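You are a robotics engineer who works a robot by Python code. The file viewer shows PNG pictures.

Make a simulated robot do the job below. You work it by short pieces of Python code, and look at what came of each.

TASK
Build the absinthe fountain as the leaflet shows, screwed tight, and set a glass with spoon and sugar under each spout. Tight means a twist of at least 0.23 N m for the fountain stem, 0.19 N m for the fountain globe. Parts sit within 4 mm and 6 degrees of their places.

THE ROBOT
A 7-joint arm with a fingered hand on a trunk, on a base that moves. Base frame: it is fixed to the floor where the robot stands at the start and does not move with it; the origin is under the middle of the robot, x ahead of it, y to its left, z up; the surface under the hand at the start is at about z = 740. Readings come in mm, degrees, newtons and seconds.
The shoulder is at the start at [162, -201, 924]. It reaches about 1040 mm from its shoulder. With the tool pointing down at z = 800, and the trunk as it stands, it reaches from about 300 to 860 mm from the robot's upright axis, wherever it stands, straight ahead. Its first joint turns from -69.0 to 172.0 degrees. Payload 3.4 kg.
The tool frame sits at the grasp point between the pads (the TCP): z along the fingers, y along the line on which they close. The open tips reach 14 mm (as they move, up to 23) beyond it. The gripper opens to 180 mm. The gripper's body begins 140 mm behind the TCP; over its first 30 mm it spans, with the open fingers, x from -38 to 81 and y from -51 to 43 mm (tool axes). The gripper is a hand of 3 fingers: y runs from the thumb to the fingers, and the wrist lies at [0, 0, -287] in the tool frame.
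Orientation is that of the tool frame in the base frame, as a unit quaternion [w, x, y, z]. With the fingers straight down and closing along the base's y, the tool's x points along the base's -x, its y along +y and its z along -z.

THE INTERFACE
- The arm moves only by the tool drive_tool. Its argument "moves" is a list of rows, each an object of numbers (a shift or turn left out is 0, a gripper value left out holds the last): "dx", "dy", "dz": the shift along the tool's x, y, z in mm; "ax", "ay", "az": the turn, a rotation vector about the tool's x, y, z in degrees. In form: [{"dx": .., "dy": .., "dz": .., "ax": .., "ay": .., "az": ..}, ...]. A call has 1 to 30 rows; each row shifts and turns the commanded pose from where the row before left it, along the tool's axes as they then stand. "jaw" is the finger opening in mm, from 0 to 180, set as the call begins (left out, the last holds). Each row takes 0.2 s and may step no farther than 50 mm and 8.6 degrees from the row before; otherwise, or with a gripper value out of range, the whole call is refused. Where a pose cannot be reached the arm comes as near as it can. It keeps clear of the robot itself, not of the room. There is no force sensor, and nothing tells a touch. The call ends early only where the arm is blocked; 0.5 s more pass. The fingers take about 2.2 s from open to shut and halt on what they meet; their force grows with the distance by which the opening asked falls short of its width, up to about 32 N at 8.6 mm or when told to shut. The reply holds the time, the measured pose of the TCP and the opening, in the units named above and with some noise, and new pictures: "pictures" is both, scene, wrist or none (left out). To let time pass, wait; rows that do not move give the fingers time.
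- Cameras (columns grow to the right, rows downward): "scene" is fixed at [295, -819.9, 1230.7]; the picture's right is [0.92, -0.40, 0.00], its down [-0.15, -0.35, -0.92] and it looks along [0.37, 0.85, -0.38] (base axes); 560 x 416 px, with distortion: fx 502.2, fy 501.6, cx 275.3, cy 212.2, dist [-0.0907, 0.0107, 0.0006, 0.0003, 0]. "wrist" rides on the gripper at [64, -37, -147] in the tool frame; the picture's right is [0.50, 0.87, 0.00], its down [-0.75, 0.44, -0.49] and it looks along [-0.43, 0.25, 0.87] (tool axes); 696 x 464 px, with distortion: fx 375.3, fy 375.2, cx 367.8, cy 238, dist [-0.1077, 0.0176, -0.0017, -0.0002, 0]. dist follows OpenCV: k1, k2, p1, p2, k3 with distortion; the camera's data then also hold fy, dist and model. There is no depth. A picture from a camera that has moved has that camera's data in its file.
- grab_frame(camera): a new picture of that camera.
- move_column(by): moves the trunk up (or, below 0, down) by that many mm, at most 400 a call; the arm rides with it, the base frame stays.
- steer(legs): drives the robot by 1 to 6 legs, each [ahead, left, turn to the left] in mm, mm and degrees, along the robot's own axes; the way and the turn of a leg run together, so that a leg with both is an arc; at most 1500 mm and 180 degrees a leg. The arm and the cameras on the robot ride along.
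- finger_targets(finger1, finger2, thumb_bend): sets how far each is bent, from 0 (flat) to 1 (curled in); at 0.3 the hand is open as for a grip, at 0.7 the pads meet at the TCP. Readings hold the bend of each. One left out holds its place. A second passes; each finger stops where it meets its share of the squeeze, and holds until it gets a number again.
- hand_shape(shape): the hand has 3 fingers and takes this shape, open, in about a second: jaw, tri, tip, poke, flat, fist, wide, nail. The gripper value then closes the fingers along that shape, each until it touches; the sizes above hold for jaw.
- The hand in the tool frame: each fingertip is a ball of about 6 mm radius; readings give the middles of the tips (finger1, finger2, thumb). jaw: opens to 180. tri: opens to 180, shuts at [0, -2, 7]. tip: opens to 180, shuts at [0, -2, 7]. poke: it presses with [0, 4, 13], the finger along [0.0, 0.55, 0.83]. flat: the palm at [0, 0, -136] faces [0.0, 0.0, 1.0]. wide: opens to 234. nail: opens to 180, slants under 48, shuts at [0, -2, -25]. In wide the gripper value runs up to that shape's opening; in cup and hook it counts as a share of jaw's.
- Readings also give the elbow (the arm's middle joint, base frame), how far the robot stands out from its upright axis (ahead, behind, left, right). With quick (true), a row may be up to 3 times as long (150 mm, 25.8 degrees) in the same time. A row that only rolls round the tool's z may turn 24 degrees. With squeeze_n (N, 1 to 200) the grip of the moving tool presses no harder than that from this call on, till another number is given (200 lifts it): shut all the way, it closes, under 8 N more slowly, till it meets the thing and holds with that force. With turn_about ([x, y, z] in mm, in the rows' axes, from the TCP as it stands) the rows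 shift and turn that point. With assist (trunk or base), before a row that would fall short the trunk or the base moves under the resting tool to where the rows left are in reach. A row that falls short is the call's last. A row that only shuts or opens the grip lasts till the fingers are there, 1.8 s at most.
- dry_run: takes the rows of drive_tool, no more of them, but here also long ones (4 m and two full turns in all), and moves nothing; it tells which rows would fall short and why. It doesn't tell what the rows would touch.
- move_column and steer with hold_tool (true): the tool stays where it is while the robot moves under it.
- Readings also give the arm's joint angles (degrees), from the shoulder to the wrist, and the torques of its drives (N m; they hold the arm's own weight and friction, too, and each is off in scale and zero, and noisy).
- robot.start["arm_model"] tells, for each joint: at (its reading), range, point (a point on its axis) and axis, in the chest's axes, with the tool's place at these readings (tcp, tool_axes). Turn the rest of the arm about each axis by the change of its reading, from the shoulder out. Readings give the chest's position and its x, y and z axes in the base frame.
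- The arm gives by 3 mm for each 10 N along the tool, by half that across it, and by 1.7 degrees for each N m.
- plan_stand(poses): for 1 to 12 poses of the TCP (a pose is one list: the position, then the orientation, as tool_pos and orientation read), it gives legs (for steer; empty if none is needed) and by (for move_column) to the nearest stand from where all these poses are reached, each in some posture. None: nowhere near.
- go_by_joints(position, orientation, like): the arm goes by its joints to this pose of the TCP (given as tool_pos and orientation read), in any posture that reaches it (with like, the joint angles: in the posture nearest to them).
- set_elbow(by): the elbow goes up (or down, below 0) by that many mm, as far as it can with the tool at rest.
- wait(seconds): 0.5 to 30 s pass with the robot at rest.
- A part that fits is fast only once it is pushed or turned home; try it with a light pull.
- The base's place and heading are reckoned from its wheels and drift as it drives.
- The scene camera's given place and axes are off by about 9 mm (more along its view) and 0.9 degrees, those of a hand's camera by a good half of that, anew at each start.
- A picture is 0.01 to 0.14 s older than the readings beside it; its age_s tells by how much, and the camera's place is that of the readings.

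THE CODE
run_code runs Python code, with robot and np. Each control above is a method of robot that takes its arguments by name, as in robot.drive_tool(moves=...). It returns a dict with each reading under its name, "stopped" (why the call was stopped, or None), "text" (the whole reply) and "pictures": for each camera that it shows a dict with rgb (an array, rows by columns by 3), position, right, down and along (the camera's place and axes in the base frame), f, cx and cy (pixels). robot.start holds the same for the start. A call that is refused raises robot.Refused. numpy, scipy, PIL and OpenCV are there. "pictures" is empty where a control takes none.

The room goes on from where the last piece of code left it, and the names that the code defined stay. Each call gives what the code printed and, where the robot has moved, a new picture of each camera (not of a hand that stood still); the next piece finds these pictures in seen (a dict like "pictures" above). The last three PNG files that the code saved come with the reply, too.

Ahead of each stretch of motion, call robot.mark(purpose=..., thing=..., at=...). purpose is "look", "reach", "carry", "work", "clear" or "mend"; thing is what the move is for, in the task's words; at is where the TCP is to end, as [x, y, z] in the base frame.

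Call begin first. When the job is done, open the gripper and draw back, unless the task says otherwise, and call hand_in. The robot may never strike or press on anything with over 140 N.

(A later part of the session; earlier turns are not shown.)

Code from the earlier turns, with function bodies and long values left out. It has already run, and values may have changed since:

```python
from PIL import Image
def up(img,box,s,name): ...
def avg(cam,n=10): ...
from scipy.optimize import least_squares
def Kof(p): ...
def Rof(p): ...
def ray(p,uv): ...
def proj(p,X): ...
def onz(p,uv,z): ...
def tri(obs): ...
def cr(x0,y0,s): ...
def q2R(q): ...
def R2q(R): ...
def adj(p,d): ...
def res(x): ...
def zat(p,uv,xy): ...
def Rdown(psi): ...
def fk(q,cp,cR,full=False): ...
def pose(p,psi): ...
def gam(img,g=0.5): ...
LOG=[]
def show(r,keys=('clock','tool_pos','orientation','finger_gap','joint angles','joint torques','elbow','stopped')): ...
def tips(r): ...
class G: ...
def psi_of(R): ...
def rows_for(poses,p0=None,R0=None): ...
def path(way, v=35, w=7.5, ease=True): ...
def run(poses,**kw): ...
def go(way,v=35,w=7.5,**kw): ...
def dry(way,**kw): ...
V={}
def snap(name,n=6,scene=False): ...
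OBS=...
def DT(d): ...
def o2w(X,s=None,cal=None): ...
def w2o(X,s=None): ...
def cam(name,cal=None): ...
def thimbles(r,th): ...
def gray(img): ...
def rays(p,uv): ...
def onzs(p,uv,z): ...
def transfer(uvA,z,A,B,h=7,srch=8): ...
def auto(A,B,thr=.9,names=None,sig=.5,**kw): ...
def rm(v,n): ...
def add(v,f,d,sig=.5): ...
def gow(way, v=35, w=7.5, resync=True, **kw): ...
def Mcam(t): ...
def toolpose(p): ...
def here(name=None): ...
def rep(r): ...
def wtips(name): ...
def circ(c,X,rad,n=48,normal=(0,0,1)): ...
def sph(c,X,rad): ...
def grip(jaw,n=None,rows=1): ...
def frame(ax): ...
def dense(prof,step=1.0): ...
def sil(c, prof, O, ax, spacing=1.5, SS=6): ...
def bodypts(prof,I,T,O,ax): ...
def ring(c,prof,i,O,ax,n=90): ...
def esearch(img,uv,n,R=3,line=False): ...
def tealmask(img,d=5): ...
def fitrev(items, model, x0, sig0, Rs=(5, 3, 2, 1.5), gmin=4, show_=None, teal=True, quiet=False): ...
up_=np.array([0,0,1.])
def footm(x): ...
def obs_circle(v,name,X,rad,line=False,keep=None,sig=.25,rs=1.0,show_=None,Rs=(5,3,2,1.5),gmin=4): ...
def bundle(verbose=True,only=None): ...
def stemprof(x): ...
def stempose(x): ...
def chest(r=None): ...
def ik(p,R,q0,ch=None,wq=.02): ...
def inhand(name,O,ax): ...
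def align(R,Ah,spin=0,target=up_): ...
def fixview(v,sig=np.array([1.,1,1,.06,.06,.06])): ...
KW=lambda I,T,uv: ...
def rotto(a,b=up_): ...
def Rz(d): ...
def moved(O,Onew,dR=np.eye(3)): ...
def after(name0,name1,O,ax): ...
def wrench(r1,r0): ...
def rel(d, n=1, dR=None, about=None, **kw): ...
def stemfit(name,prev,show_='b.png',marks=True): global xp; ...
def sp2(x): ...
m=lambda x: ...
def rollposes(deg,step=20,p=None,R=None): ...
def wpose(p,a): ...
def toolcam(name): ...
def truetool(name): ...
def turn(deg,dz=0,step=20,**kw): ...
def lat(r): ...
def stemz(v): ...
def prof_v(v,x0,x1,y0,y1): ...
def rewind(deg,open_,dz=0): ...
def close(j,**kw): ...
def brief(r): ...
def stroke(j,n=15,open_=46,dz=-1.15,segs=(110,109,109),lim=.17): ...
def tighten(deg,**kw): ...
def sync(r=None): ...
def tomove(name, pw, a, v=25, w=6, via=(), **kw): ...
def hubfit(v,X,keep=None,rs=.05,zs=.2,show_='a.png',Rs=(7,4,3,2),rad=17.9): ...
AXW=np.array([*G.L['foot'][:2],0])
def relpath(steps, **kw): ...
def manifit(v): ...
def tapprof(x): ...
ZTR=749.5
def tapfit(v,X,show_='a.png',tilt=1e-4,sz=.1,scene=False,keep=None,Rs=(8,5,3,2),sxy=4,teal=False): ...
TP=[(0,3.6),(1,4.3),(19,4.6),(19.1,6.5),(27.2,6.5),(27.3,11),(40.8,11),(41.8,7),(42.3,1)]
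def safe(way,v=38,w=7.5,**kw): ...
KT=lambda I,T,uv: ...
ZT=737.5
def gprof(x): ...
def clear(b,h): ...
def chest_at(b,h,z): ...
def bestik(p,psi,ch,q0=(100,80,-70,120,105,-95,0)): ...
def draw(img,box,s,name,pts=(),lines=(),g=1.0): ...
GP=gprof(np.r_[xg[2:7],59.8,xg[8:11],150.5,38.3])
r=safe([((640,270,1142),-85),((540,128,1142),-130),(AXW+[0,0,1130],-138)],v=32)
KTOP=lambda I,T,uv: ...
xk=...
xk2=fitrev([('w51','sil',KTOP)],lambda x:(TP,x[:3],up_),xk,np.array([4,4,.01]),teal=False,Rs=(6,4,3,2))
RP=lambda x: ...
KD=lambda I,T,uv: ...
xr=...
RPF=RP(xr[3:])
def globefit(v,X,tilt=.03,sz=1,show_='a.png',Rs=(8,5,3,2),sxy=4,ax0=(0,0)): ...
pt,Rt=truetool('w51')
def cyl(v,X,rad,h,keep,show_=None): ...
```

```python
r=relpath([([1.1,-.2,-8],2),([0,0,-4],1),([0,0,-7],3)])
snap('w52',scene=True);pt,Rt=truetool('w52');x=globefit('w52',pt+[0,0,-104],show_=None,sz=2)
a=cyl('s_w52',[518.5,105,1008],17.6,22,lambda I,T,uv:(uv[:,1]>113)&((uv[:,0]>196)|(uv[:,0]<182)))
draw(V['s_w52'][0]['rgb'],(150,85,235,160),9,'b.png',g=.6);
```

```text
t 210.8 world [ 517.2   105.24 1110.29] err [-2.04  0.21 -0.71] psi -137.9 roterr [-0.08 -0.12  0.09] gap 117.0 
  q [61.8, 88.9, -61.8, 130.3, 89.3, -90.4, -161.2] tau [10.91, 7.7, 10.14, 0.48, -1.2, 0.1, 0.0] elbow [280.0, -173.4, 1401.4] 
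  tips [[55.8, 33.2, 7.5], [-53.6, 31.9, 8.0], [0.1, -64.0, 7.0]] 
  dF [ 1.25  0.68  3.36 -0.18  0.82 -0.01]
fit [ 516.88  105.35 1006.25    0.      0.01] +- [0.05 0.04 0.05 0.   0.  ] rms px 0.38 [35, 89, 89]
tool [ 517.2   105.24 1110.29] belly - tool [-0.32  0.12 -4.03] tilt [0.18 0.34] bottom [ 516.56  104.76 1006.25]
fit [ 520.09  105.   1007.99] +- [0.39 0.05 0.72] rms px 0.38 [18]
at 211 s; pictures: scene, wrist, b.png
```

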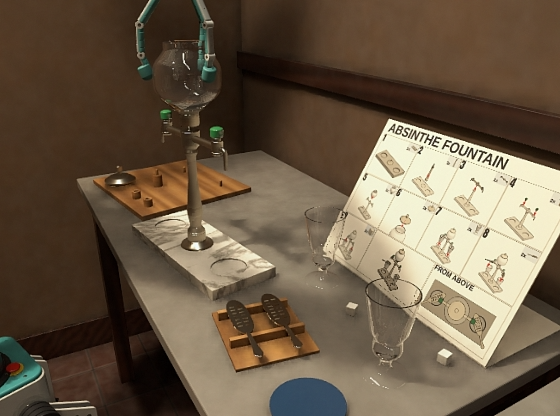

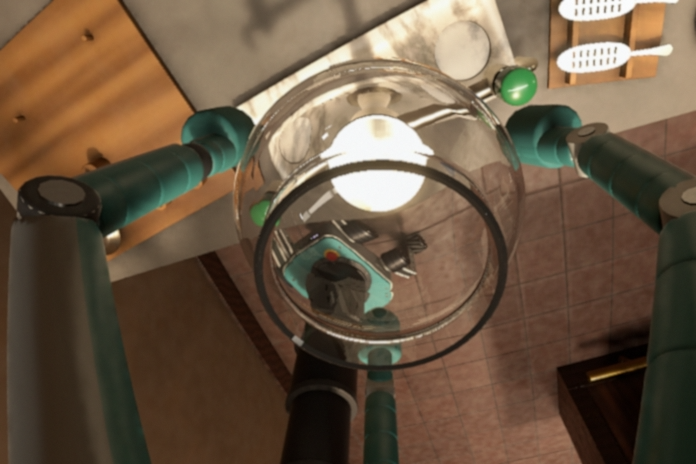

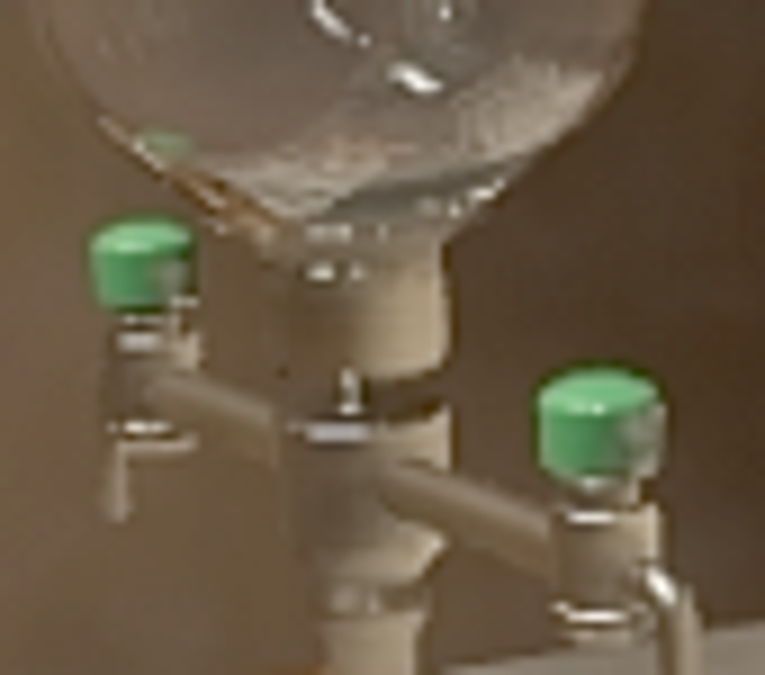

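```python
r=relpath([([0,0,-7],3)])
snap('w53',scene=True);pt,Rt=truetool('w53');x=globefit('w53',pt+[0,0,-104],show_=None,sz=2)
def globez(v,z0): 
    return fitrev([(v,'sil',lambda I,T,uv:(I>2.2)&(I<5.2))],lambda x:(GP,x[:3],up_),[518.5,105,z0],np.array([2,.05,4]),Rs=(2,1.5),gmin=1.2,quiet=True)
print([globez(v,z) for v,z in[('s_w51',1027),('s_w52',1008),('s_w53',1003)]])
draw(V['s_w53'][0]['rgb'],(150,85,235,160),9,'b.png',g=.6);
```

```text
t 211.7 world [ 515.99  105.31 1107.04] err [-3.25  0.3   3.04] psi -137.9 roterr [0.23 0.01 0.12] gap 116.9 
  q [61.1, 89.2, -62.3, 130.5, 88.6, -89.3, -161.3] tau [9.39, 7.65, 8.52, 0.26, -1.09, 0.13, -0.05] elbow [281.3, -174.2, 1400.7] 
  tips [[55.8, 33.2, 7.5], [-53.6, 31.9, 8.0], [0.1, -64.0, 7.0]] 
  dF [-0.06  0.96  4.72 -0.22  0.19 -0.05]
fit [ 515.44  105.33 1003.43   -0.01    0.  ] +- [0.05 0.04 0.05 0.   0.  ] rms px 0.34 [36, 89, 89]
tool [ 515.99  105.31 1107.04] belly - tool [-0.55  0.01 -3.61] tilt [-0.31  0.02] bottom [ 515.98  105.28 1003.43]
[array([ 520.8 ,  105.  , 1031.39]), array([ 520.96,  105.  , 1011.21]), array([ 520.15,  105.  , 1006.6 ])]
at 212 s; pictures: scene, wrist, b.png
```

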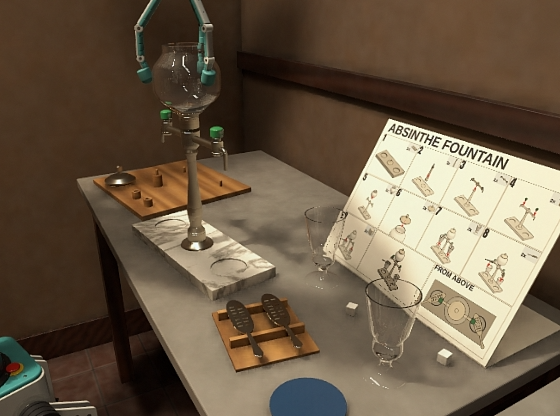

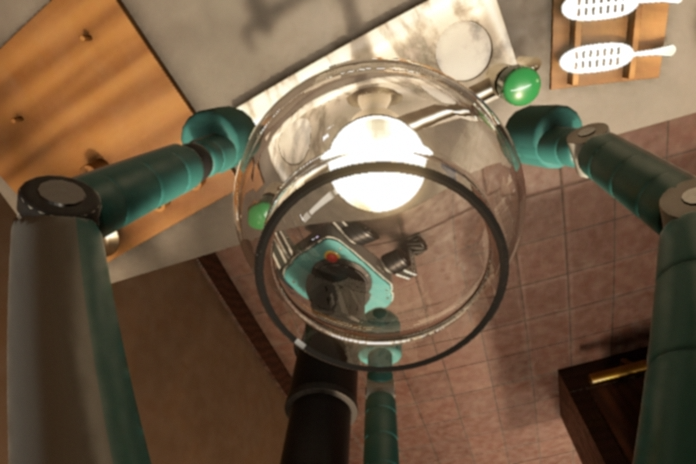

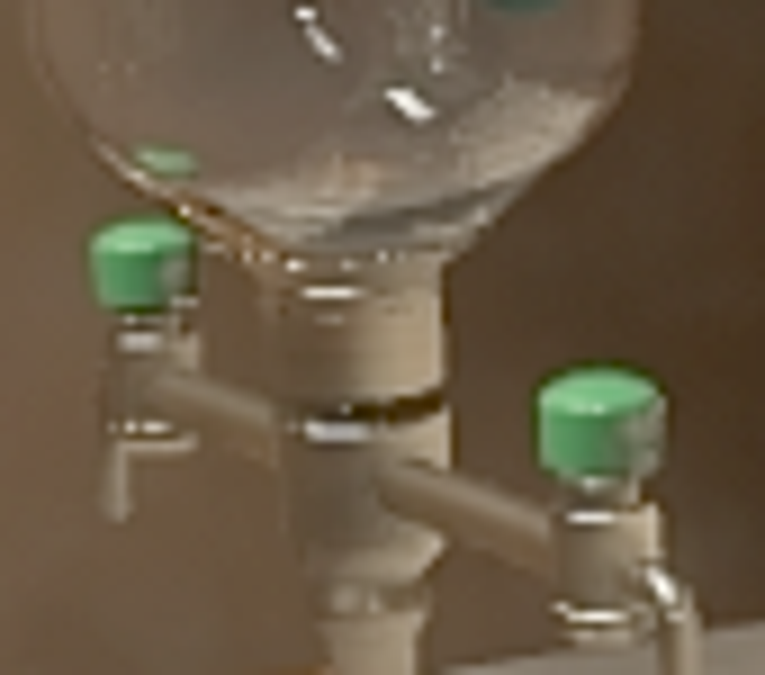

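```python
def gapsig(v):
    g=gray(V[v][0]['rgb']);return g[124:136,193:197].mean(1).round(0)
def knobs(v):
    a=V[v][0]['rgb'].astype(float);m=np.clip(a[...,1]-a[...,0]-8,0,30)*(a[...,1]>a[...,2]+25);out=[]
    for x0,x1,y0,y1 in[(205,232,124,145),(154,176,107,123)]:
        w=m[y0:y1,x0:x1];yy,xx=np.mgrid[y0:y1,x0:x1];out+=[(w*xx).sum()/w.sum(),(w*yy).sum()/w.sum()]
    return np.array(out)
def chk():
    V['s_t']=(avg('scene',6),G.stand,G.r);print('gap',gapsig('s_t'),'z',globez('s_t',1004)[2].round(2),'knobs',knobs('s_t'))
print(gapsig('s_w53'),knobs('s_w53'),knobs('s_w45'))
robot.mark(purpose='work',thing='fountain globe',at=[518,105,1102])
r=turn(160,step=16);brief(r)
r=turn(162,step=18);brief(r);G.wound=322
chk()
```

```text
[106. 110. 109. 110. 111.  29.  18.  26.  78. 103.  90.  82.] [214.79 130.8  164.42 113.26] [214.89 130.19 164.29 113.3 ]
t 214.3 q7 -1.2 tau7 0.04 gap 116.6 rad [64.9 63.7 64. ] lat [ 0.9 -1.6  0.1] tipz [7.5 7.9 7. ] pos [519.0, 105.2, 1106.4] 
t 216.6 q7 160.8 tau7 -0.04 gap 116.2 rad [64.1 63.3 64. ] lat [ 1.4 -0.1  0.1] tipz [7.5 8.4 7. ] pos [519.9, 105.0, 1106.0] 
gap [111. 115. 116. 117. 124.  95.  12.  26.  78.  90.  80.  75.] z 1006.82 knobs [214.75 130.72 164.41 113.26]
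at 217 s; pictures: scene, wrist
```

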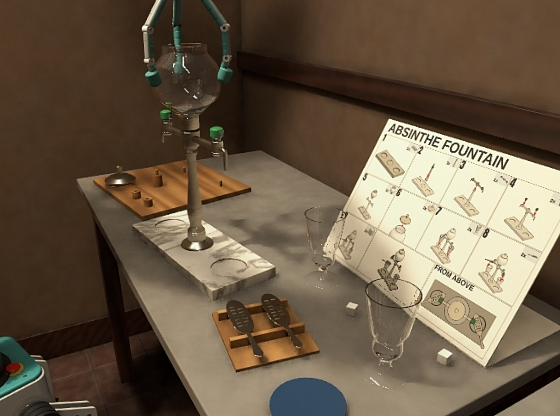

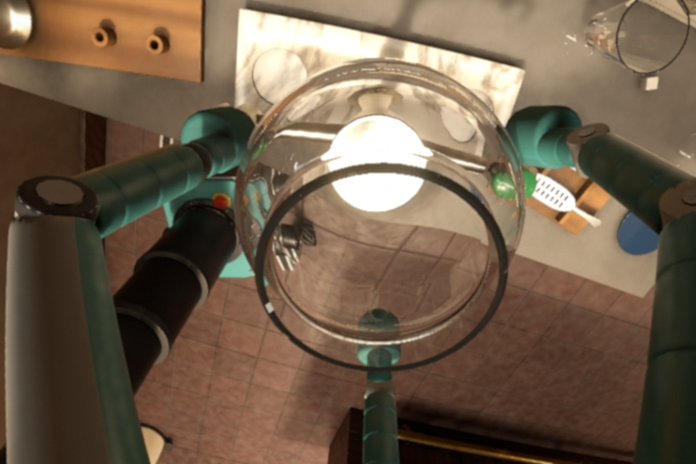

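```python
def gstroke(dz,segs=(108,107,107),lim=.11):
    r=rewind(G.wound,138,dz);G.wound=0
    r=close(100,squeeze_n=8);brief(r)
    for s in segs:
        r=turn(s,step=18);G.wound+=s;brief(r)
        if r['joint torques'][6]>lim: print('resistance');chk();return True
    chk();return False
t=gstroke(1.0)
if not t: t=gstroke(-1.1)
draw(V['s_t'][0]['rgb'],(165,110,215,150),12,'b.png',g=.6);
```

```text
t 222.4 q7 -161.1 tau7 -0.05 gap 114.6 rad [64.  64.8 64. ] lat [-0.3  0.4 -0.4] tipz [7.1 7.3 7.4] pos [518.1, 105.1, 1107.6] 
t 224.2 q7 -53.5 tau7 0.03 gap 115.1 rad [64.  64.6 64. ] lat [-0.3  0.3 -0.4] tipz [7.1 8.3 7.4] pos [518.9, 104.9, 1107.8] 
t 226.1 q7 54.1 tau7 0.05 gap 115.5 rad [63.9 64.6 64. ] lat [ 0.9  0.3 -0.4] tipz [8.4 8.3 7.4] pos [519.0, 105.4, 1108.1] 
t 227.9 q7 160.8 tau7 -0.02 gap 115.3 rad [64.2 65.1 64. ] lat [-0.  -0.6 -0.4] tipz [7.6 8.6 7.4] pos [519.2, 105.6, 1106.7] 
gap [106. 108. 109. 110. 109. 119.  36.  20.  72.  94.  82.  81.] z 1005.34 knobs [214.75 130.82 164.3  113.29]
t 234.1 q7 -161.4 tau7 -0.04 gap 116.2 rad [63.9 65.  64.9] lat [ 0.1  0.  -0.3] tipz [7.8 6.7 7. ] pos [518.3, 105.6, 1105.8] 
t 236.3 q7 -53.4 tau7 -0.06 gap 117.4 rad [63.  64.5 64.9] lat [-0.1  0.3 -0.3] tipz [8.3 7.9 7. ] pos [518.4, 106.3, 1107.3] 
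t 238.1 q7 53.9 tau7 0.09 gap 117.8 rad [63.  64.5 64.9] lat [-0.1  0.3 -0.3] tipz [8.3 7.9 7. ] pos [518.9, 105.7, 1105.7] 
t 240.0 q7 160.9 tau7 -0.03 gap 116.8 rad [62.9 65.1 64.9] lat [-1.   0.4 -0.3] tipz [6.6 7.6 7. ] pos [520.6, 105.3, 1105.4] 
gap [116. 118. 119. 122. 122. 126. 104.  26.  79.  94.  79.  75.] z 1004.38 knobs [214.63 130.84 164.08 113.43]
at 240 s; pictures: scene, wrist, b.png
```

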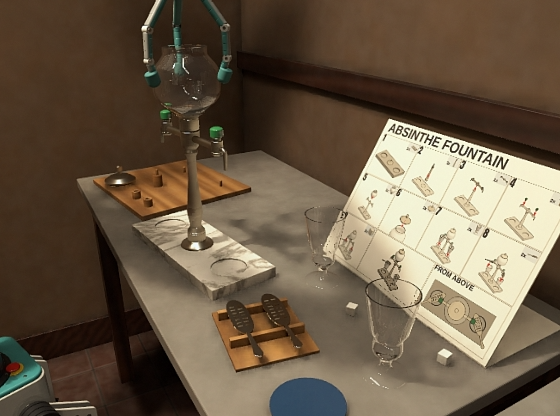

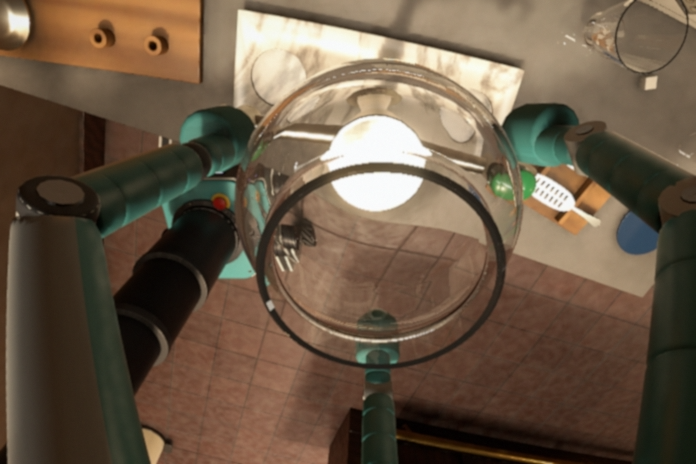

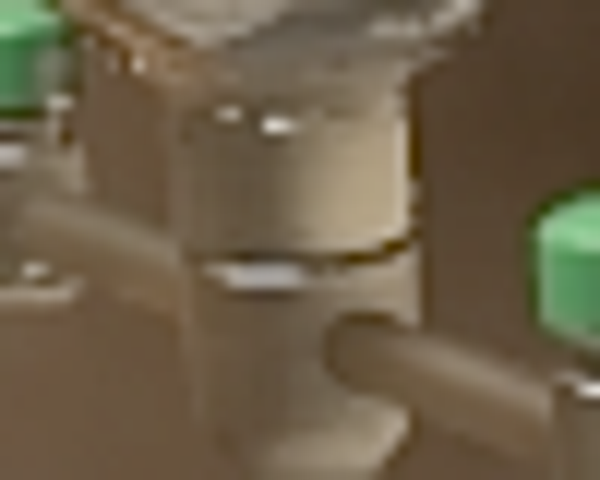

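```python
def gstroke(dz,segs,lim=.13):
    r=rewind(G.wound,138,dz);G.wound=0
    r=close(100,squeeze_n=8);brief(r)
    for s in segs:
        r=turn(s,step=18);G.wound+=s;V['s_t']=(avg('scene',2),G.stand,G.r);k=knobs('s_t')
        print('q7',r['joint angles'][6],'tau7',r['joint torques'][6],'knobs',k)
        if r['joint torques'][6]>lim or abs(k[0]-214.7)>1: print('resistance');chk();return True
    chk();return False
t=gstroke(-1.1,(90,72,54,54,52))
draw(V['s_t'][0]['rgb'],(165,110,215,150),12,'b.png',g=.6);
```

```text
t 246.1 q7 -161.3 tau7 -0.07 gap 115.5 rad [66.4 63.6 64.6] lat [0.1 0.3 0.3] tipz [7.  7.2 7.4] pos [518.8, 107.6, 1103.6] 
q7 -71.3 tau7 -0.08 knobs [214.7  130.78 164.09 113.48]
q7 1.1 tau7 0.06 knobs [214.63 130.72 164.06 113.47]
q7 54.9 tau7 -0.02 knobs [214.67 130.72 164.05 113.52]
q7 109.0 tau7 -0.03 knobs [214.74 130.72 164.06 113.5 ]
q7 160.9 tau7 -0.02 knobs [214.8  130.8  164.05 113.49]
gap [105. 108. 106. 108. 108. 109. 105.  70.  75.  96.  84.  79.] z 1003.42 knobs [214.82 130.8  164.06 113.46]
at 253 s; pictures: scene, wrist, b.png
```

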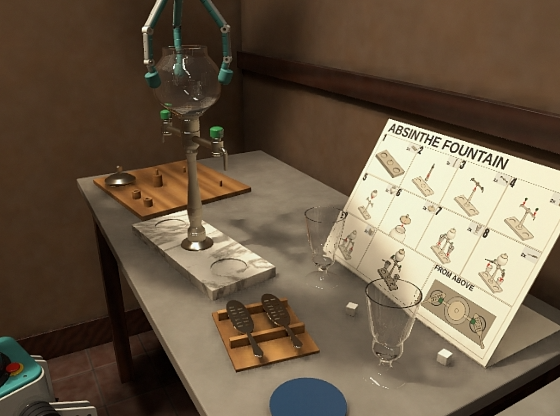

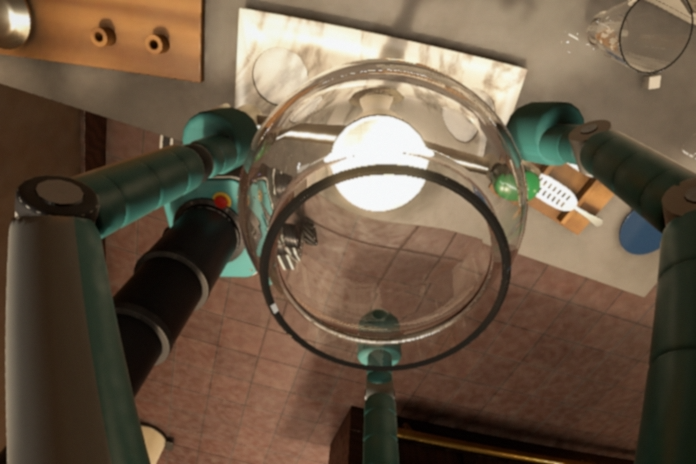

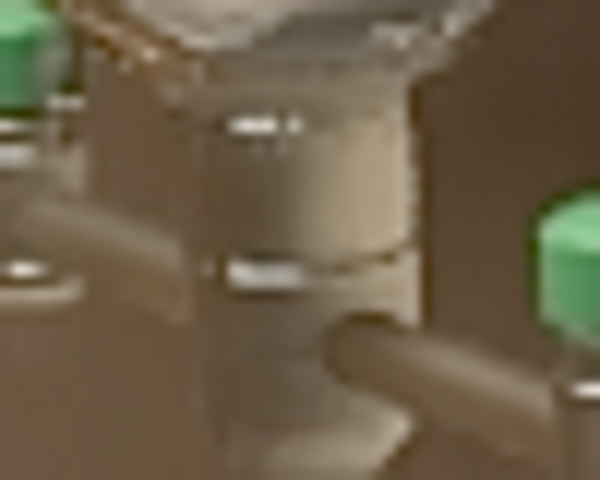

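```python
t=gstroke(-1.0,(36,)*8+(34,),lim=.11)
draw(V['s_t'][0]['rgb'],(150,100,235,175),9,'b.png',g=.6);
```

```text
t 258.9 q7 -161.3 tau7 -0.02 gap 115.8 rad [65.7 65.1 63.1] lat [-0.2  0.7  0.1] tipz [6.7 6.7 7.1] pos [517.9, 107.4, 1104.1] 
q7 -125.5 tau7 0.02 knobs [214.63 130.82 163.91 113.54]
q7 -89.5 tau7 0.01 knobs [214.63 130.82 163.83 113.54]
q7 -53.4 tau7 0.02 knobs [214.63 130.77 163.89 113.62]
q7 -17.5 tau7 0.25 knobs [214.61 130.73 163.88 113.61]
resistance
gap [112. 116. 114. 116. 118. 117. 112.  96.  74.  94.  82.  74.] z 1004.2 knobs [214.58 130.74 163.87 113.6 ]
at 263 s; pictures: scene, wrist, b.png
```

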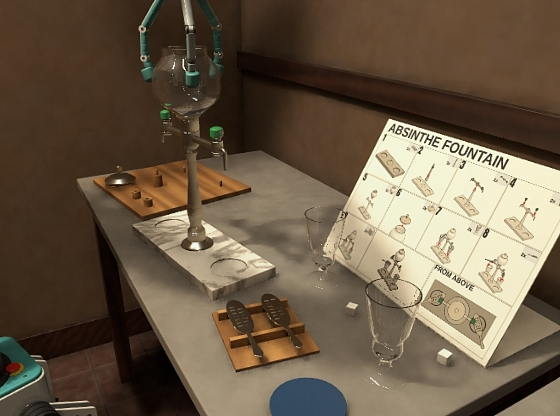

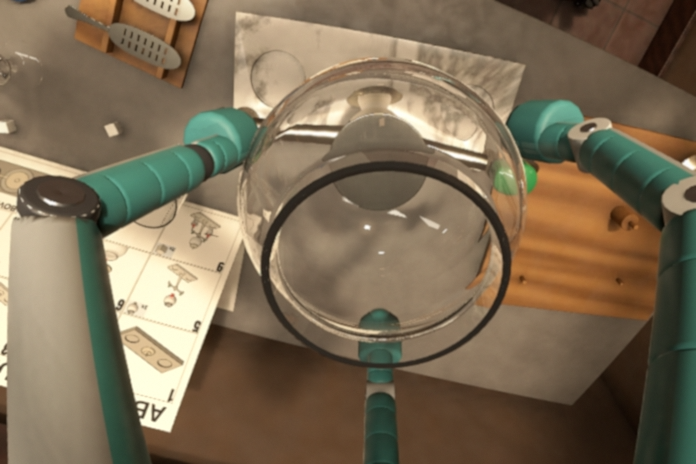

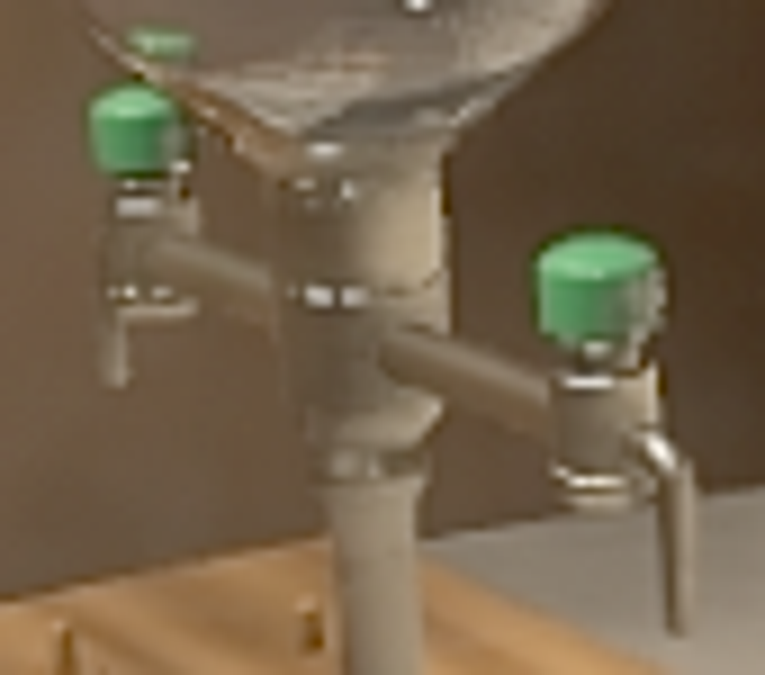

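```python
free=[r['joint torques'][6] for r in LOG[-45:-1] if r['finger_gap']<120 and r['joint angles'][6]>-150];print('free',np.mean(free),np.std(free),len(free))
def tread(n=3):
    t=[G.r['joint torques'][6]]+[robot.wait(seconds=.5)['joint torques'][6] for i in range(n)];print('tau7',t,np.mean(t));return np.mean(t)
r=turn(6,step=3);G.wound+=6;brief(r);m=tread();chk()
```

```text
free -0.0228 0.05956643350075611 25
t 263.8 q7 -11.4 tau7 0.34 gap 115.5 rad [65.2 63.9 63.1] lat [-0.3 -0.1  0.1] tipz [6.7 6.9 7.1] pos [519.2, 105.5, 1102.9] 
tau7 [0.34, 0.25, 0.31, 0.21] 0.2775
gap [106. 108. 107. 108. 109. 109. 104.  90.  72.  92.  81.  72.] z 1004.44 knobs [214.6  130.77 163.87 113.61]
at 265 s; pictures: scene, wrist
```

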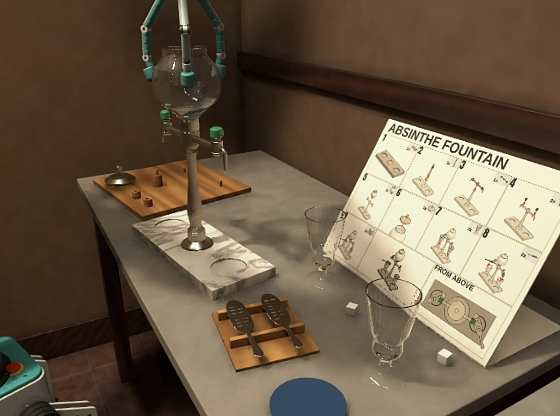

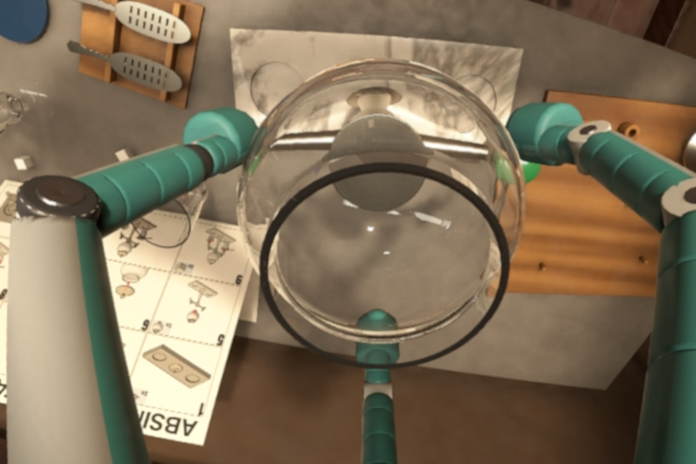

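```python
r=turn(6,step=3);G.wound+=6;brief(r);m=tread();chk()
```

```text
t 266.2 q7 -5.7 tau7 0.38 gap 115.2 rad [65.2 64.  63.1] lat [-0.3 -0.6  0.1] tipz [6.7 6.8 7.1] pos [519.1, 105.5, 1103.1] 
tau7 [0.38, 0.31, 0.36, 0.38] 0.35749999999999993
gap [106. 110. 108. 110. 112. 112. 110.  94.  74.  98.  86.  78.] z 1003.48 knobs [213.01 131.   165.09 113.68]
at 268 s; pictures: scene, wrist
```

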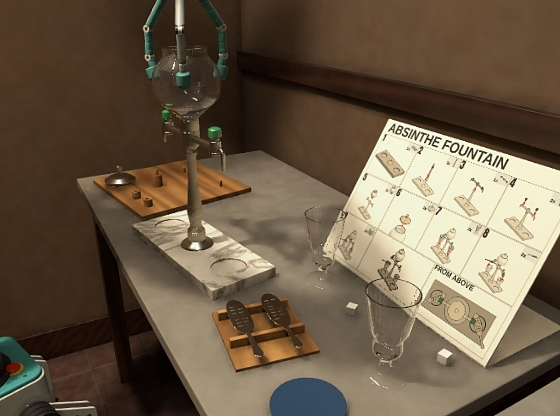

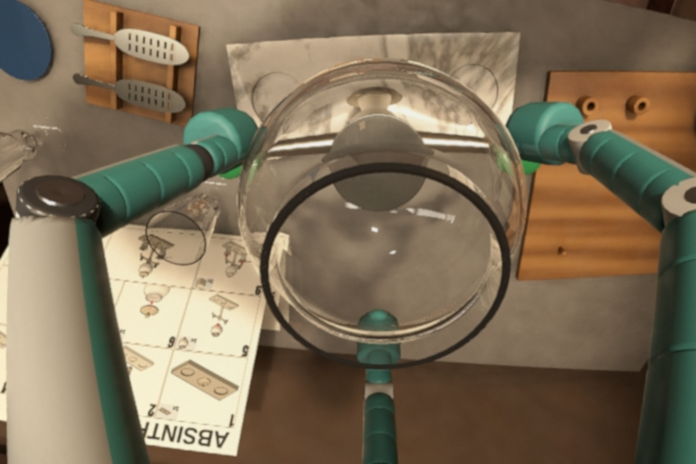

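```python
robot.mark(purpose='clear',thing='fountain globe',at=[518,105,1190])
r=close(156,squeeze_n=200);brief(r)
r=relpath([([0,0,85],3)])
snap('w54',n=8,scene=True);c=cam('w54')
draw(c['rgb'],(150,0,600,300),3,'a.png',pts=proj(c,list(G.L.values())),g=.8);
ims=[draw(V['w41'][0]['rgb'],(150,225,340,390),4,None,g=.7),draw(V['s_w54'][0]['rgb'],(98,157,146,198),16,None,g=.6)]
h_=min(i.shape[0] for i in ims);Image.fromarray(np.hstack([i[:h_] for i in ims])).save('b.png')
```

```text
t 269.1 q7 -5.3 tau7 -0.07 gap 155.7 rad [84.6 84.  84.2] lat [0.6 0.1 0.5] tipz [7.9 6.8 6.7] pos [517.2, 106.3, 1103.5] 
t 270.3 world [ 516.63  104.09 1189.07] err [-2.61 -0.93  2.27] psi 18.1 roterr [-0.13  0.01  0.1 ] gap 155.8 
  q [34.0, 85.3, -18.5, 129.2, 96.5, -104.6, -4.5] tau [10.36, 13.77, 8.46, -0.05, -0.82, -0.1, -0.03] elbow [293.7, -166.5, 1385.7] 
  tips [[73.0, 42.8, 7.9], [-72.8, 41.9, 6.8], [0.5, -84.2, 6.7]] 
  dF [-4.74 -5.55 -2.49  1.66 -1.37  0.04]
at 270 s; pictures: scene, wrist, a.png, b.png
```

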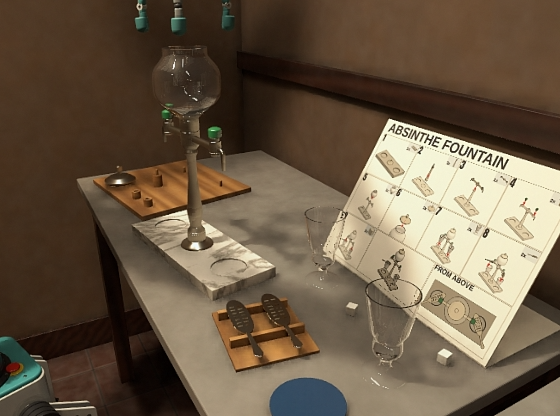

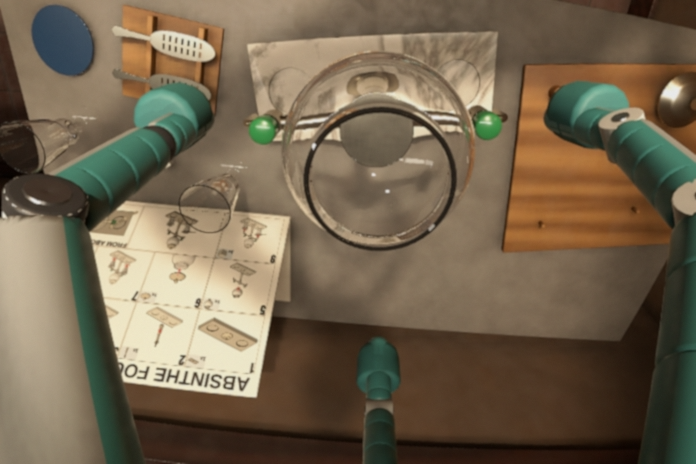

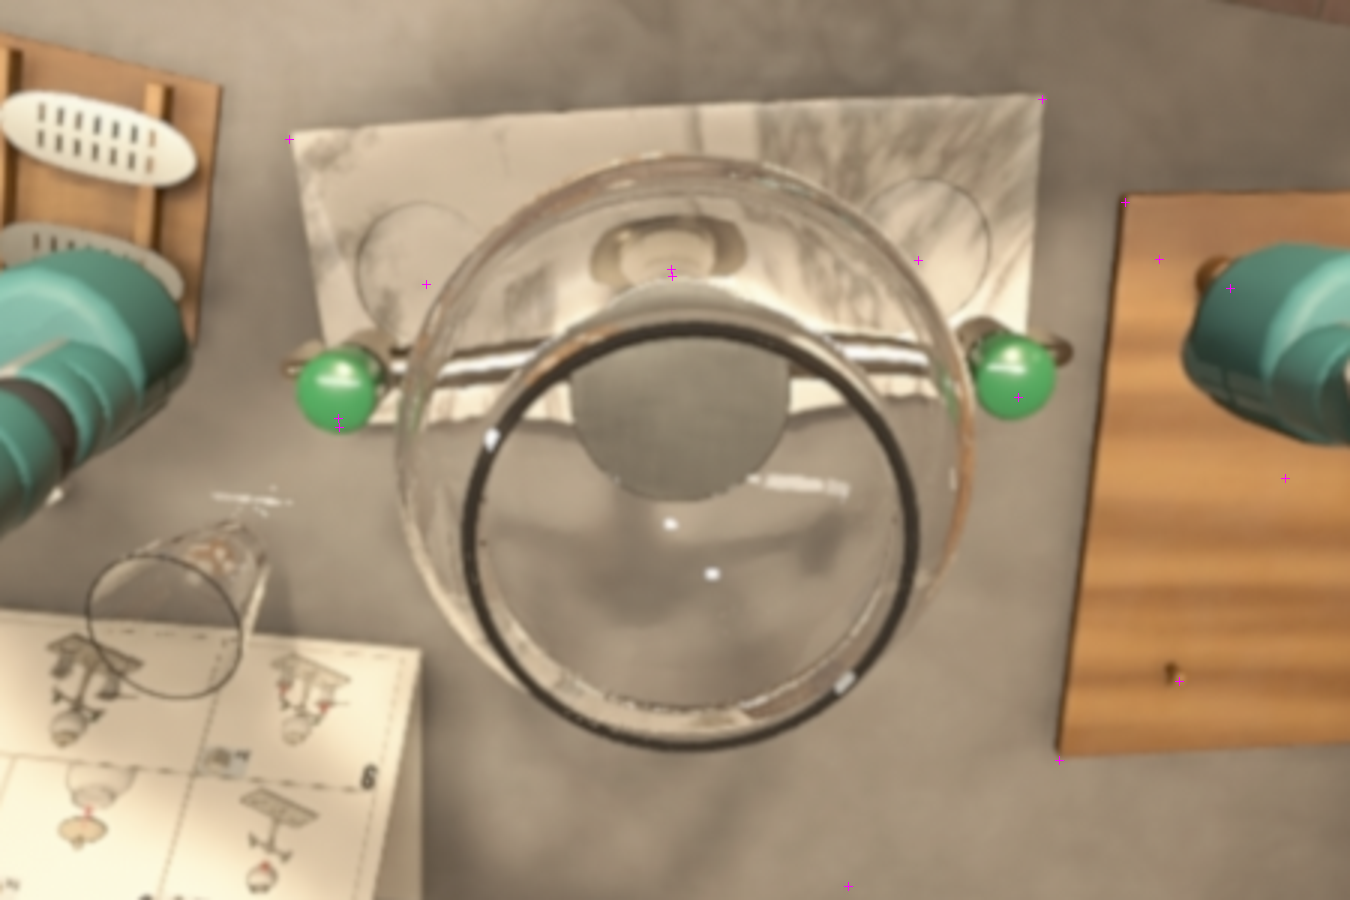

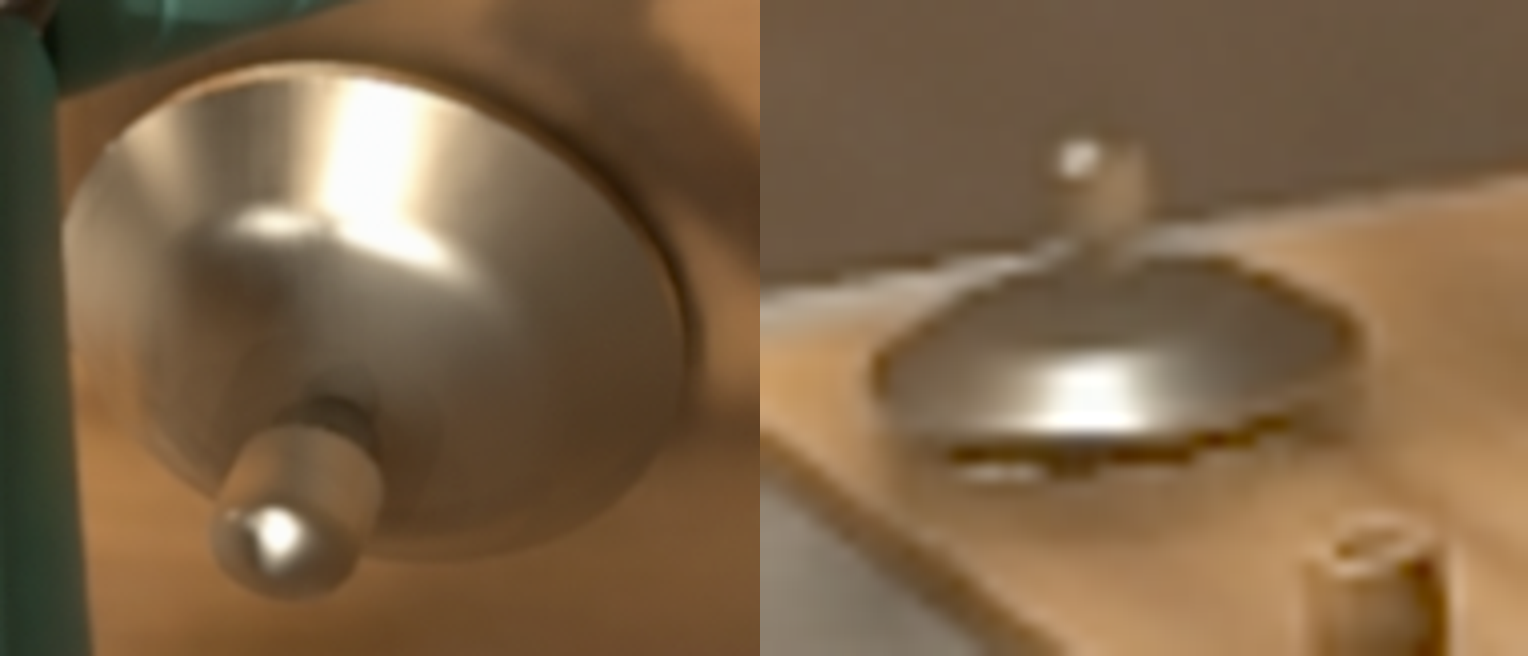

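```python
add('w54',cr(150,0,3),{'marb_nr':(291,133),'marb_nl':(1043,95),'tray_nr':(1126,196),'tray_fr':(1060,755),'pin1':(1174,677)},.5)
def fixdrift(v,s):
    os=[o for o in OBS if o[0]==v];G.cal['view'][v]=np.zeros(6);d0=G.cal['drift'][s].copy()
    def res(d):
        G.cal['drift'][s]=d[:3];G.cal['view'][v]=d[3:]
        return np.r_[((proj(cam(v),[G.L[o[1]] for o in os])-[o[2] for o in os])/np.array([o[3] for o in os])[:,None]).ravel(),(d[:3]-d0)/[15,15,1.5],d[3:]/[1,1,1,.06,.06,.06]]
    o=least_squares(res,np.r_[d0,np.zeros(6)],loss='soft_l1');res(o.x);print('drift',o.x[:3],'view',o.x[3:],'res',np.round(o.fun[:-9],1))
fixdrift('w54',4)
kr=fitrev([('w54','sil',KTOP),('s_w54','sil',KTOP)],lambda x:(TP,x[:3],up_),[540.5,12.5,978.4],np.array([3,3,.3]),teal=False,Rs=(6,4,3,2))
kl=fitrev([('w54','sil',KTOP),('s_w54','sil',KTOP)],lambda x:(TP,x[:3],up_),[497,197.5,978.4],np.array([3,3,.3]),teal=False,Rs=(6,4,3,2))
print('yaw',np.degrees(np.arctan2(*(kl-kr)[1::-1])),'mid',(kl+kr)/2,'len',np.linalg.norm(kl-kr))
xgl=globefit('w54',[518.2,105.2,997.5],sz=3,tilt=.01,show_=None)
def lprof(x): return [(0,x[0]),(x[1],x[0]),(x[1]+.1,x[2]),(x[3],x[2]),(x[4],x[5]),(x[6],5),(x[7]-2,5),(x[7],x[8]),(x[9],x[8]),(x[10]-1,x[8]*.5),(x[10],.5)]
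xl=fitrev([('w41','sil',lambda I,T,uv:uv[:,0]>172),('w40','sil',None),('w50','sil',None),('w0','sil',None),('w1','sil',None),('w3','sil',None),('s_w54','sil',None)],lambda x:(lprof(x[2:]),[x[0],x[1],ZTR],up_),[421.8,578.7,36,6,43,8,20,28,27,35,9,48,53],np.array([2,2,2,3,2,3,4,4,3,3,1,3,3]),show_='a.png',gmin=2,Rs=(5,3,2,2))
LP=lprof(xl[2:]);print(np.array(LP))
```

```text
drift [ 0.66 -1.81  0.46] view [-0.    0.46 -1.01 -0.01  0.01  0.  ] res [-0.5 -0.   0.3 -0.8 -0.2  0.6 -0.7  0.8  3.2 -0.1]
fit [540.6   11.11 978.43] +- [0.15 0.13 0.22] rms px 0.77 [48, 23]
fit [497.49 197.22 978.4 ] +- [0.14 0.18 0.26] rms px 0.62 [47, 19]
yaw 103.04055758868263 mid [519.05 104.17 978.42] len 191.03832515812095
fit [520.05 105.65 996.7    0.     0.  ] +- [0.24 0.2  0.19 0.   0.  ] rms px 0.28 [0, 90, 90]
tool [ 519.14  104.04 1190.19] belly - tool [  0.91   1.62 -93.49] tilt [0.28 0.05] bottom [519.57 105.57 996.7 ]
fit [423.74 578.91   7.74  12.17  43.65  12.3   18.38  35.97  27.4   49.35   8.33  49.66  53.92] +- [0.06 0.04 2.33 0.09 0.03 0.09 1.03 1.37 3.02 0.84 0.21 0.23 0.18] rms px 0.86 [234, 151, 123, 104, 82, 93, 55]
[[ 0.    7.74]
 [12.17  7.74]
 [12.27 43.65]
 [12.3  43.65]
 [18.38 35.97]
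 [27.4   5.  ]
 [47.35  5.  ]
 [49.35  8.33]
 [49.66  8.33]
 [52.92  4.16]
 [53.92  0.5 ]]
at 270 s; pictures: a.png
```

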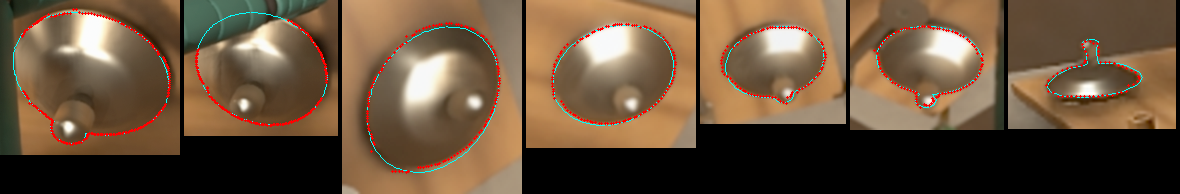

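```python
robot.mark(purpose='reach',thing='lid',at=[424,579,800])
r=safe([((505,190,1192),18),((455,420,1100),16),((425,572,920),15),((423.7,578.9,865),15)],v=40,jaw=56)
if r:
    snap('w55',scene=True);c=cam('w55')
    draw(c['rgb'],(280,70,480,270),5,'a.png',lines=[sil(c,LP,[423.7,578.9,ZTR],up_)[2]],g=.8);
```

```text
t 274.8 world [423.13 576.   864.49] err [-0.59 -2.89 -0.51] psi 14.9 roterr [ 0.1  -0.14 -0.07] gap 56.1 
  q [57.8, 17.7, -88.2, 94.5, 58.5, -84.7, 28.3] tau [20.7, -1.42, 8.1, 4.31, -0.8, 0.01, 0.0] elbow [410.7, 215.8, 1203.9] 
  tips [[30.4, 16.6, 7.7], [-30.4, 16.8, 7.8], [0.1, -33.6, 6.7]]
at 275 s; pictures: scene, wrist, a.png
```

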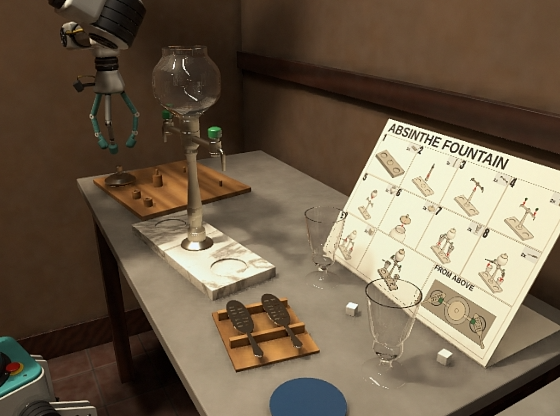

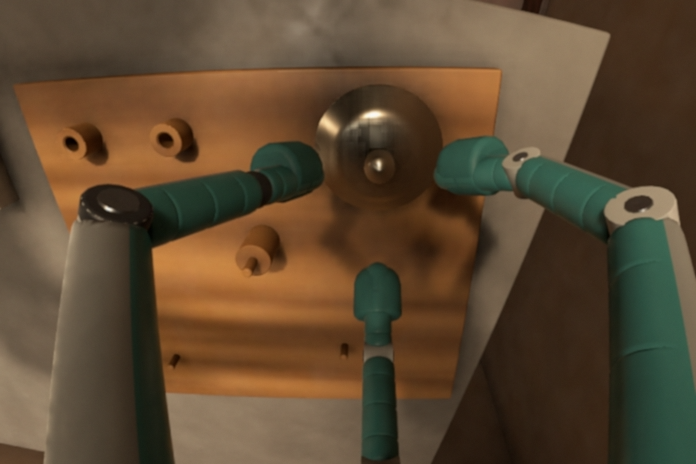

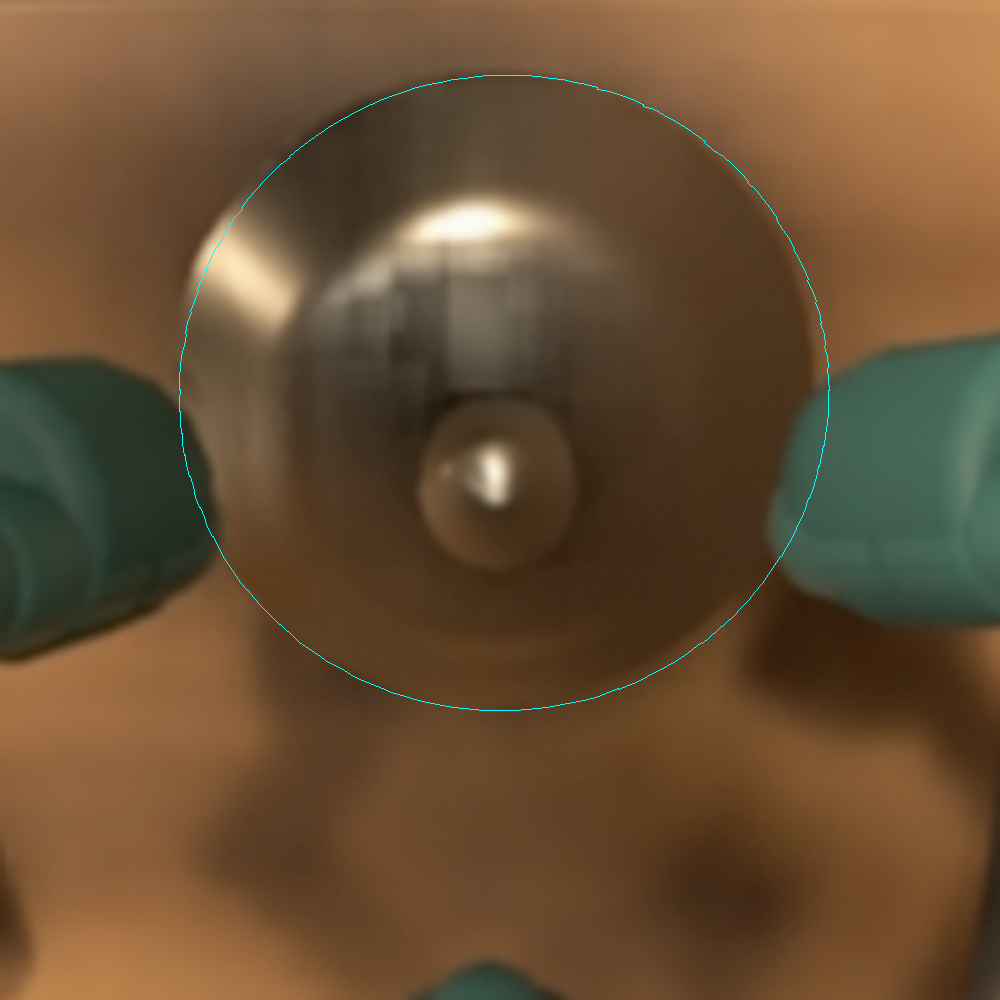

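```python
add('w55',cr(0,0,1),{},.5);auto('w30','w55',names=['cup1','tray_nr'],thr=.85);auto('w0','w55',names=['cup2','tablecorner','tray_fl'],thr=.85)
def kprof(x): return [(x[0],5),(x[0]+1.5,x[1]),(x[2],x[1]),(x[2]+(x[3]-x[2])*.7,x[1]*.65),(x[3],.5)]
xk=fitrev([('w41','sil',None),('w40','sil',None),('w55','sil',None),('s_w54','sil',None),('w50','sil',None)],lambda x:(kprof(x[2:]),[x[0],x[1],ZTR],up_),[423.5,578.5,35,8.8,49,54],np.array([2,2,3,1,3,3]),show_='a.png',gmin=1.5,Rs=(5,3,2,2))
KP=kprof(xk[2:])
r=robot.set_elbow(by=110);LOG.append(r);G.r=r;rep(r)
```

```text
tray_nr [12.2  84.14] d [-5.16  2.18] 0.54 skip
cup1 [ 70.4  143.77] d [-3.47  2.58] 0.84 skip
tray_fl [454.67 399.79] d [1.35 3.18] 0.91 
tablecorner [609.46  34.85] d [-4.91  0.6 ] 0.97 
cup2 [163.71 138.78] d [-4.7  0.1] 0.96 
fit [426.14 578.46  33.95   9.21  46.63  51.23] +- [0.17 0.06 0.19 0.05 0.22 0.21] rms px 0.92 [83, 66, 60, 15, 27]
t 276.0 world [422.91 576.86 866.34] err [-0.81 -2.03  1.34] psi 14.9 roterr [ 0.07 -0.17 -0.08] gap 56.1 
  q [77.8, 15.5, -113.4, 96.1, 73.7, -65.6, 37.1] tau [23.32, -1.54, 7.87, 1.94, -0.55, 0.04, -0.09] elbow [447.1, 248.8, 1313.6] 
  tips [[30.4, 16.6, 7.7], [-30.4, 16.8, 7.8], [0.1, -33.6, 6.7]]
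at 276 s; pictures: scene, wrist, a.png
```

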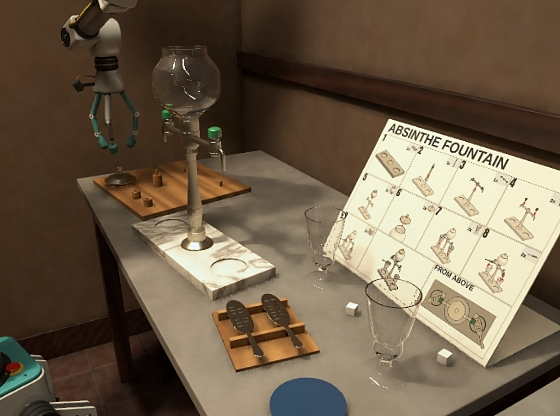

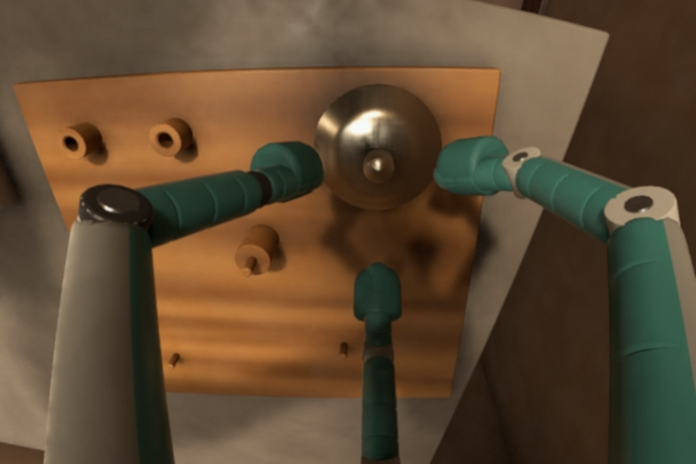

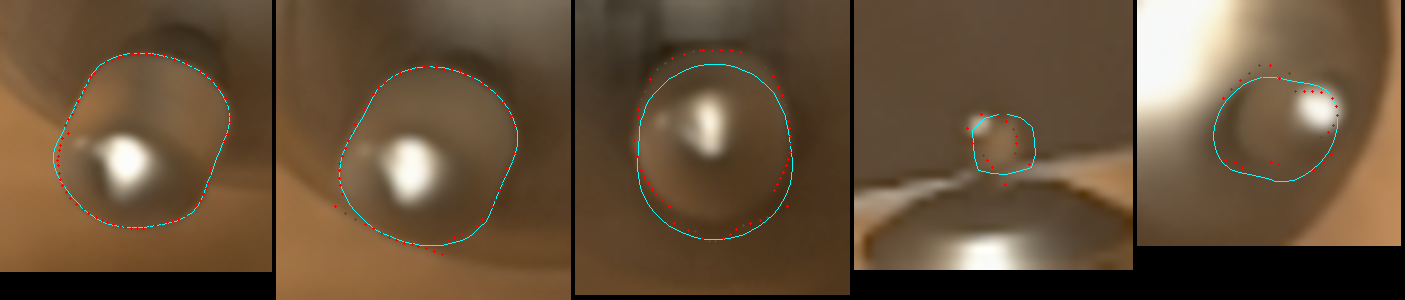

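```python
KP=[(35,5),(36.5,9),(48.5,9),(52,5.9),(53.3,.5)];DP=[(10.5,43.3),(12.5,43.3),(20,33),(27,5)]
def lidfit(v,X,sz=.2,tilt=1e-4,show_='a.png',Rs=(6,4,3,2),sxy=4):
    def m(x): return DP+KP,x[:3]-42*np.array([x[3],x[4],0]),np.array([x[3],x[4],1])
    def m2(x): return KP,*m(x)[1:]
    x=fitrev([(v,'sil',lambda I,T,uv:I<3)],m,[*X,0,0],np.array([sxy,sxy,sz,tilt,tilt]),show_=show_,gmin=2,Rs=Rs)
    p,R=truetool(v);print('tool',p,'knob - tool',x[:3]+[0,0,42]-p,'tilt',np.degrees(x[3:]));return x
snap('w56');x=lidfit('w56',[423.7,578.5,ZTR],show_=None);pt,Rt=truetool('w56');d=x[:3]+[0,0,42.5+7]-pt
r=relpath([([d[0],d[1],-35],2),([0,0,d[2]+35+7],2),([0,0,-7],1)],jaw=42)
snap('w57',scene=True);pt,Rt=truetool('w57');x=lidfit('w57',pt+[0,0,-49.5],sz=3)
xk=fitrev([('w57','sil',None)],lambda y:(KP,y,up_),x[:3],np.array([3,3,.1]),show_='b.png',gmin=1.5,Rs=(4,3,2));print(xk+[0,0,42.5]-pt)
```

```text
fit [423.32 577.74 749.94  -0.     0.  ] +- [0.05 0.05 0.21 0.   0.  ] rms px 0.22 [191]
tool [422.91 576.86 866.34] knob - tool [  0.41   0.87 -74.4 ] tilt [-0.  0.]
t 277.5 world [424.65 579.67 796.13] err [ 0.53 -0.11 -1.97] psi 15.0 roterr [ 0.13  0.08 -0.05] gap 41.8 
  q [71.6, 12.0, -115.9, 86.7, 71.0, -60.8, 34.4] tau [22.43, -1.84, 6.92, 1.98, -0.71, 0.01, -0.08] elbow [430.4, 263.1, 1270.4] 
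  tips [[23.3, 13.3, 7.5], [-23.7, 14.6, 7.7], [-0.1, -27.3, 7.1]] 
  dF [ 0.86 -0.14  2.38 -0.04  0.57  0.01]
fit [423.83 578.34 749.84  -0.     0.  ] +- [0.04 0.04 0.12 0.   0.  ] rms px 0.27 [201]
tool [424.65 579.67 796.13] knob - tool [-0.82 -1.33 -4.29] tilt [-0.  0.]
fit [424.11 578.38 749.81] +- [0.1  0.06 0.11] rms px 0.31 [89]
[-0.54 -1.29 -3.82]
at 277 s; pictures: scene, wrist, a.png, b.png
```

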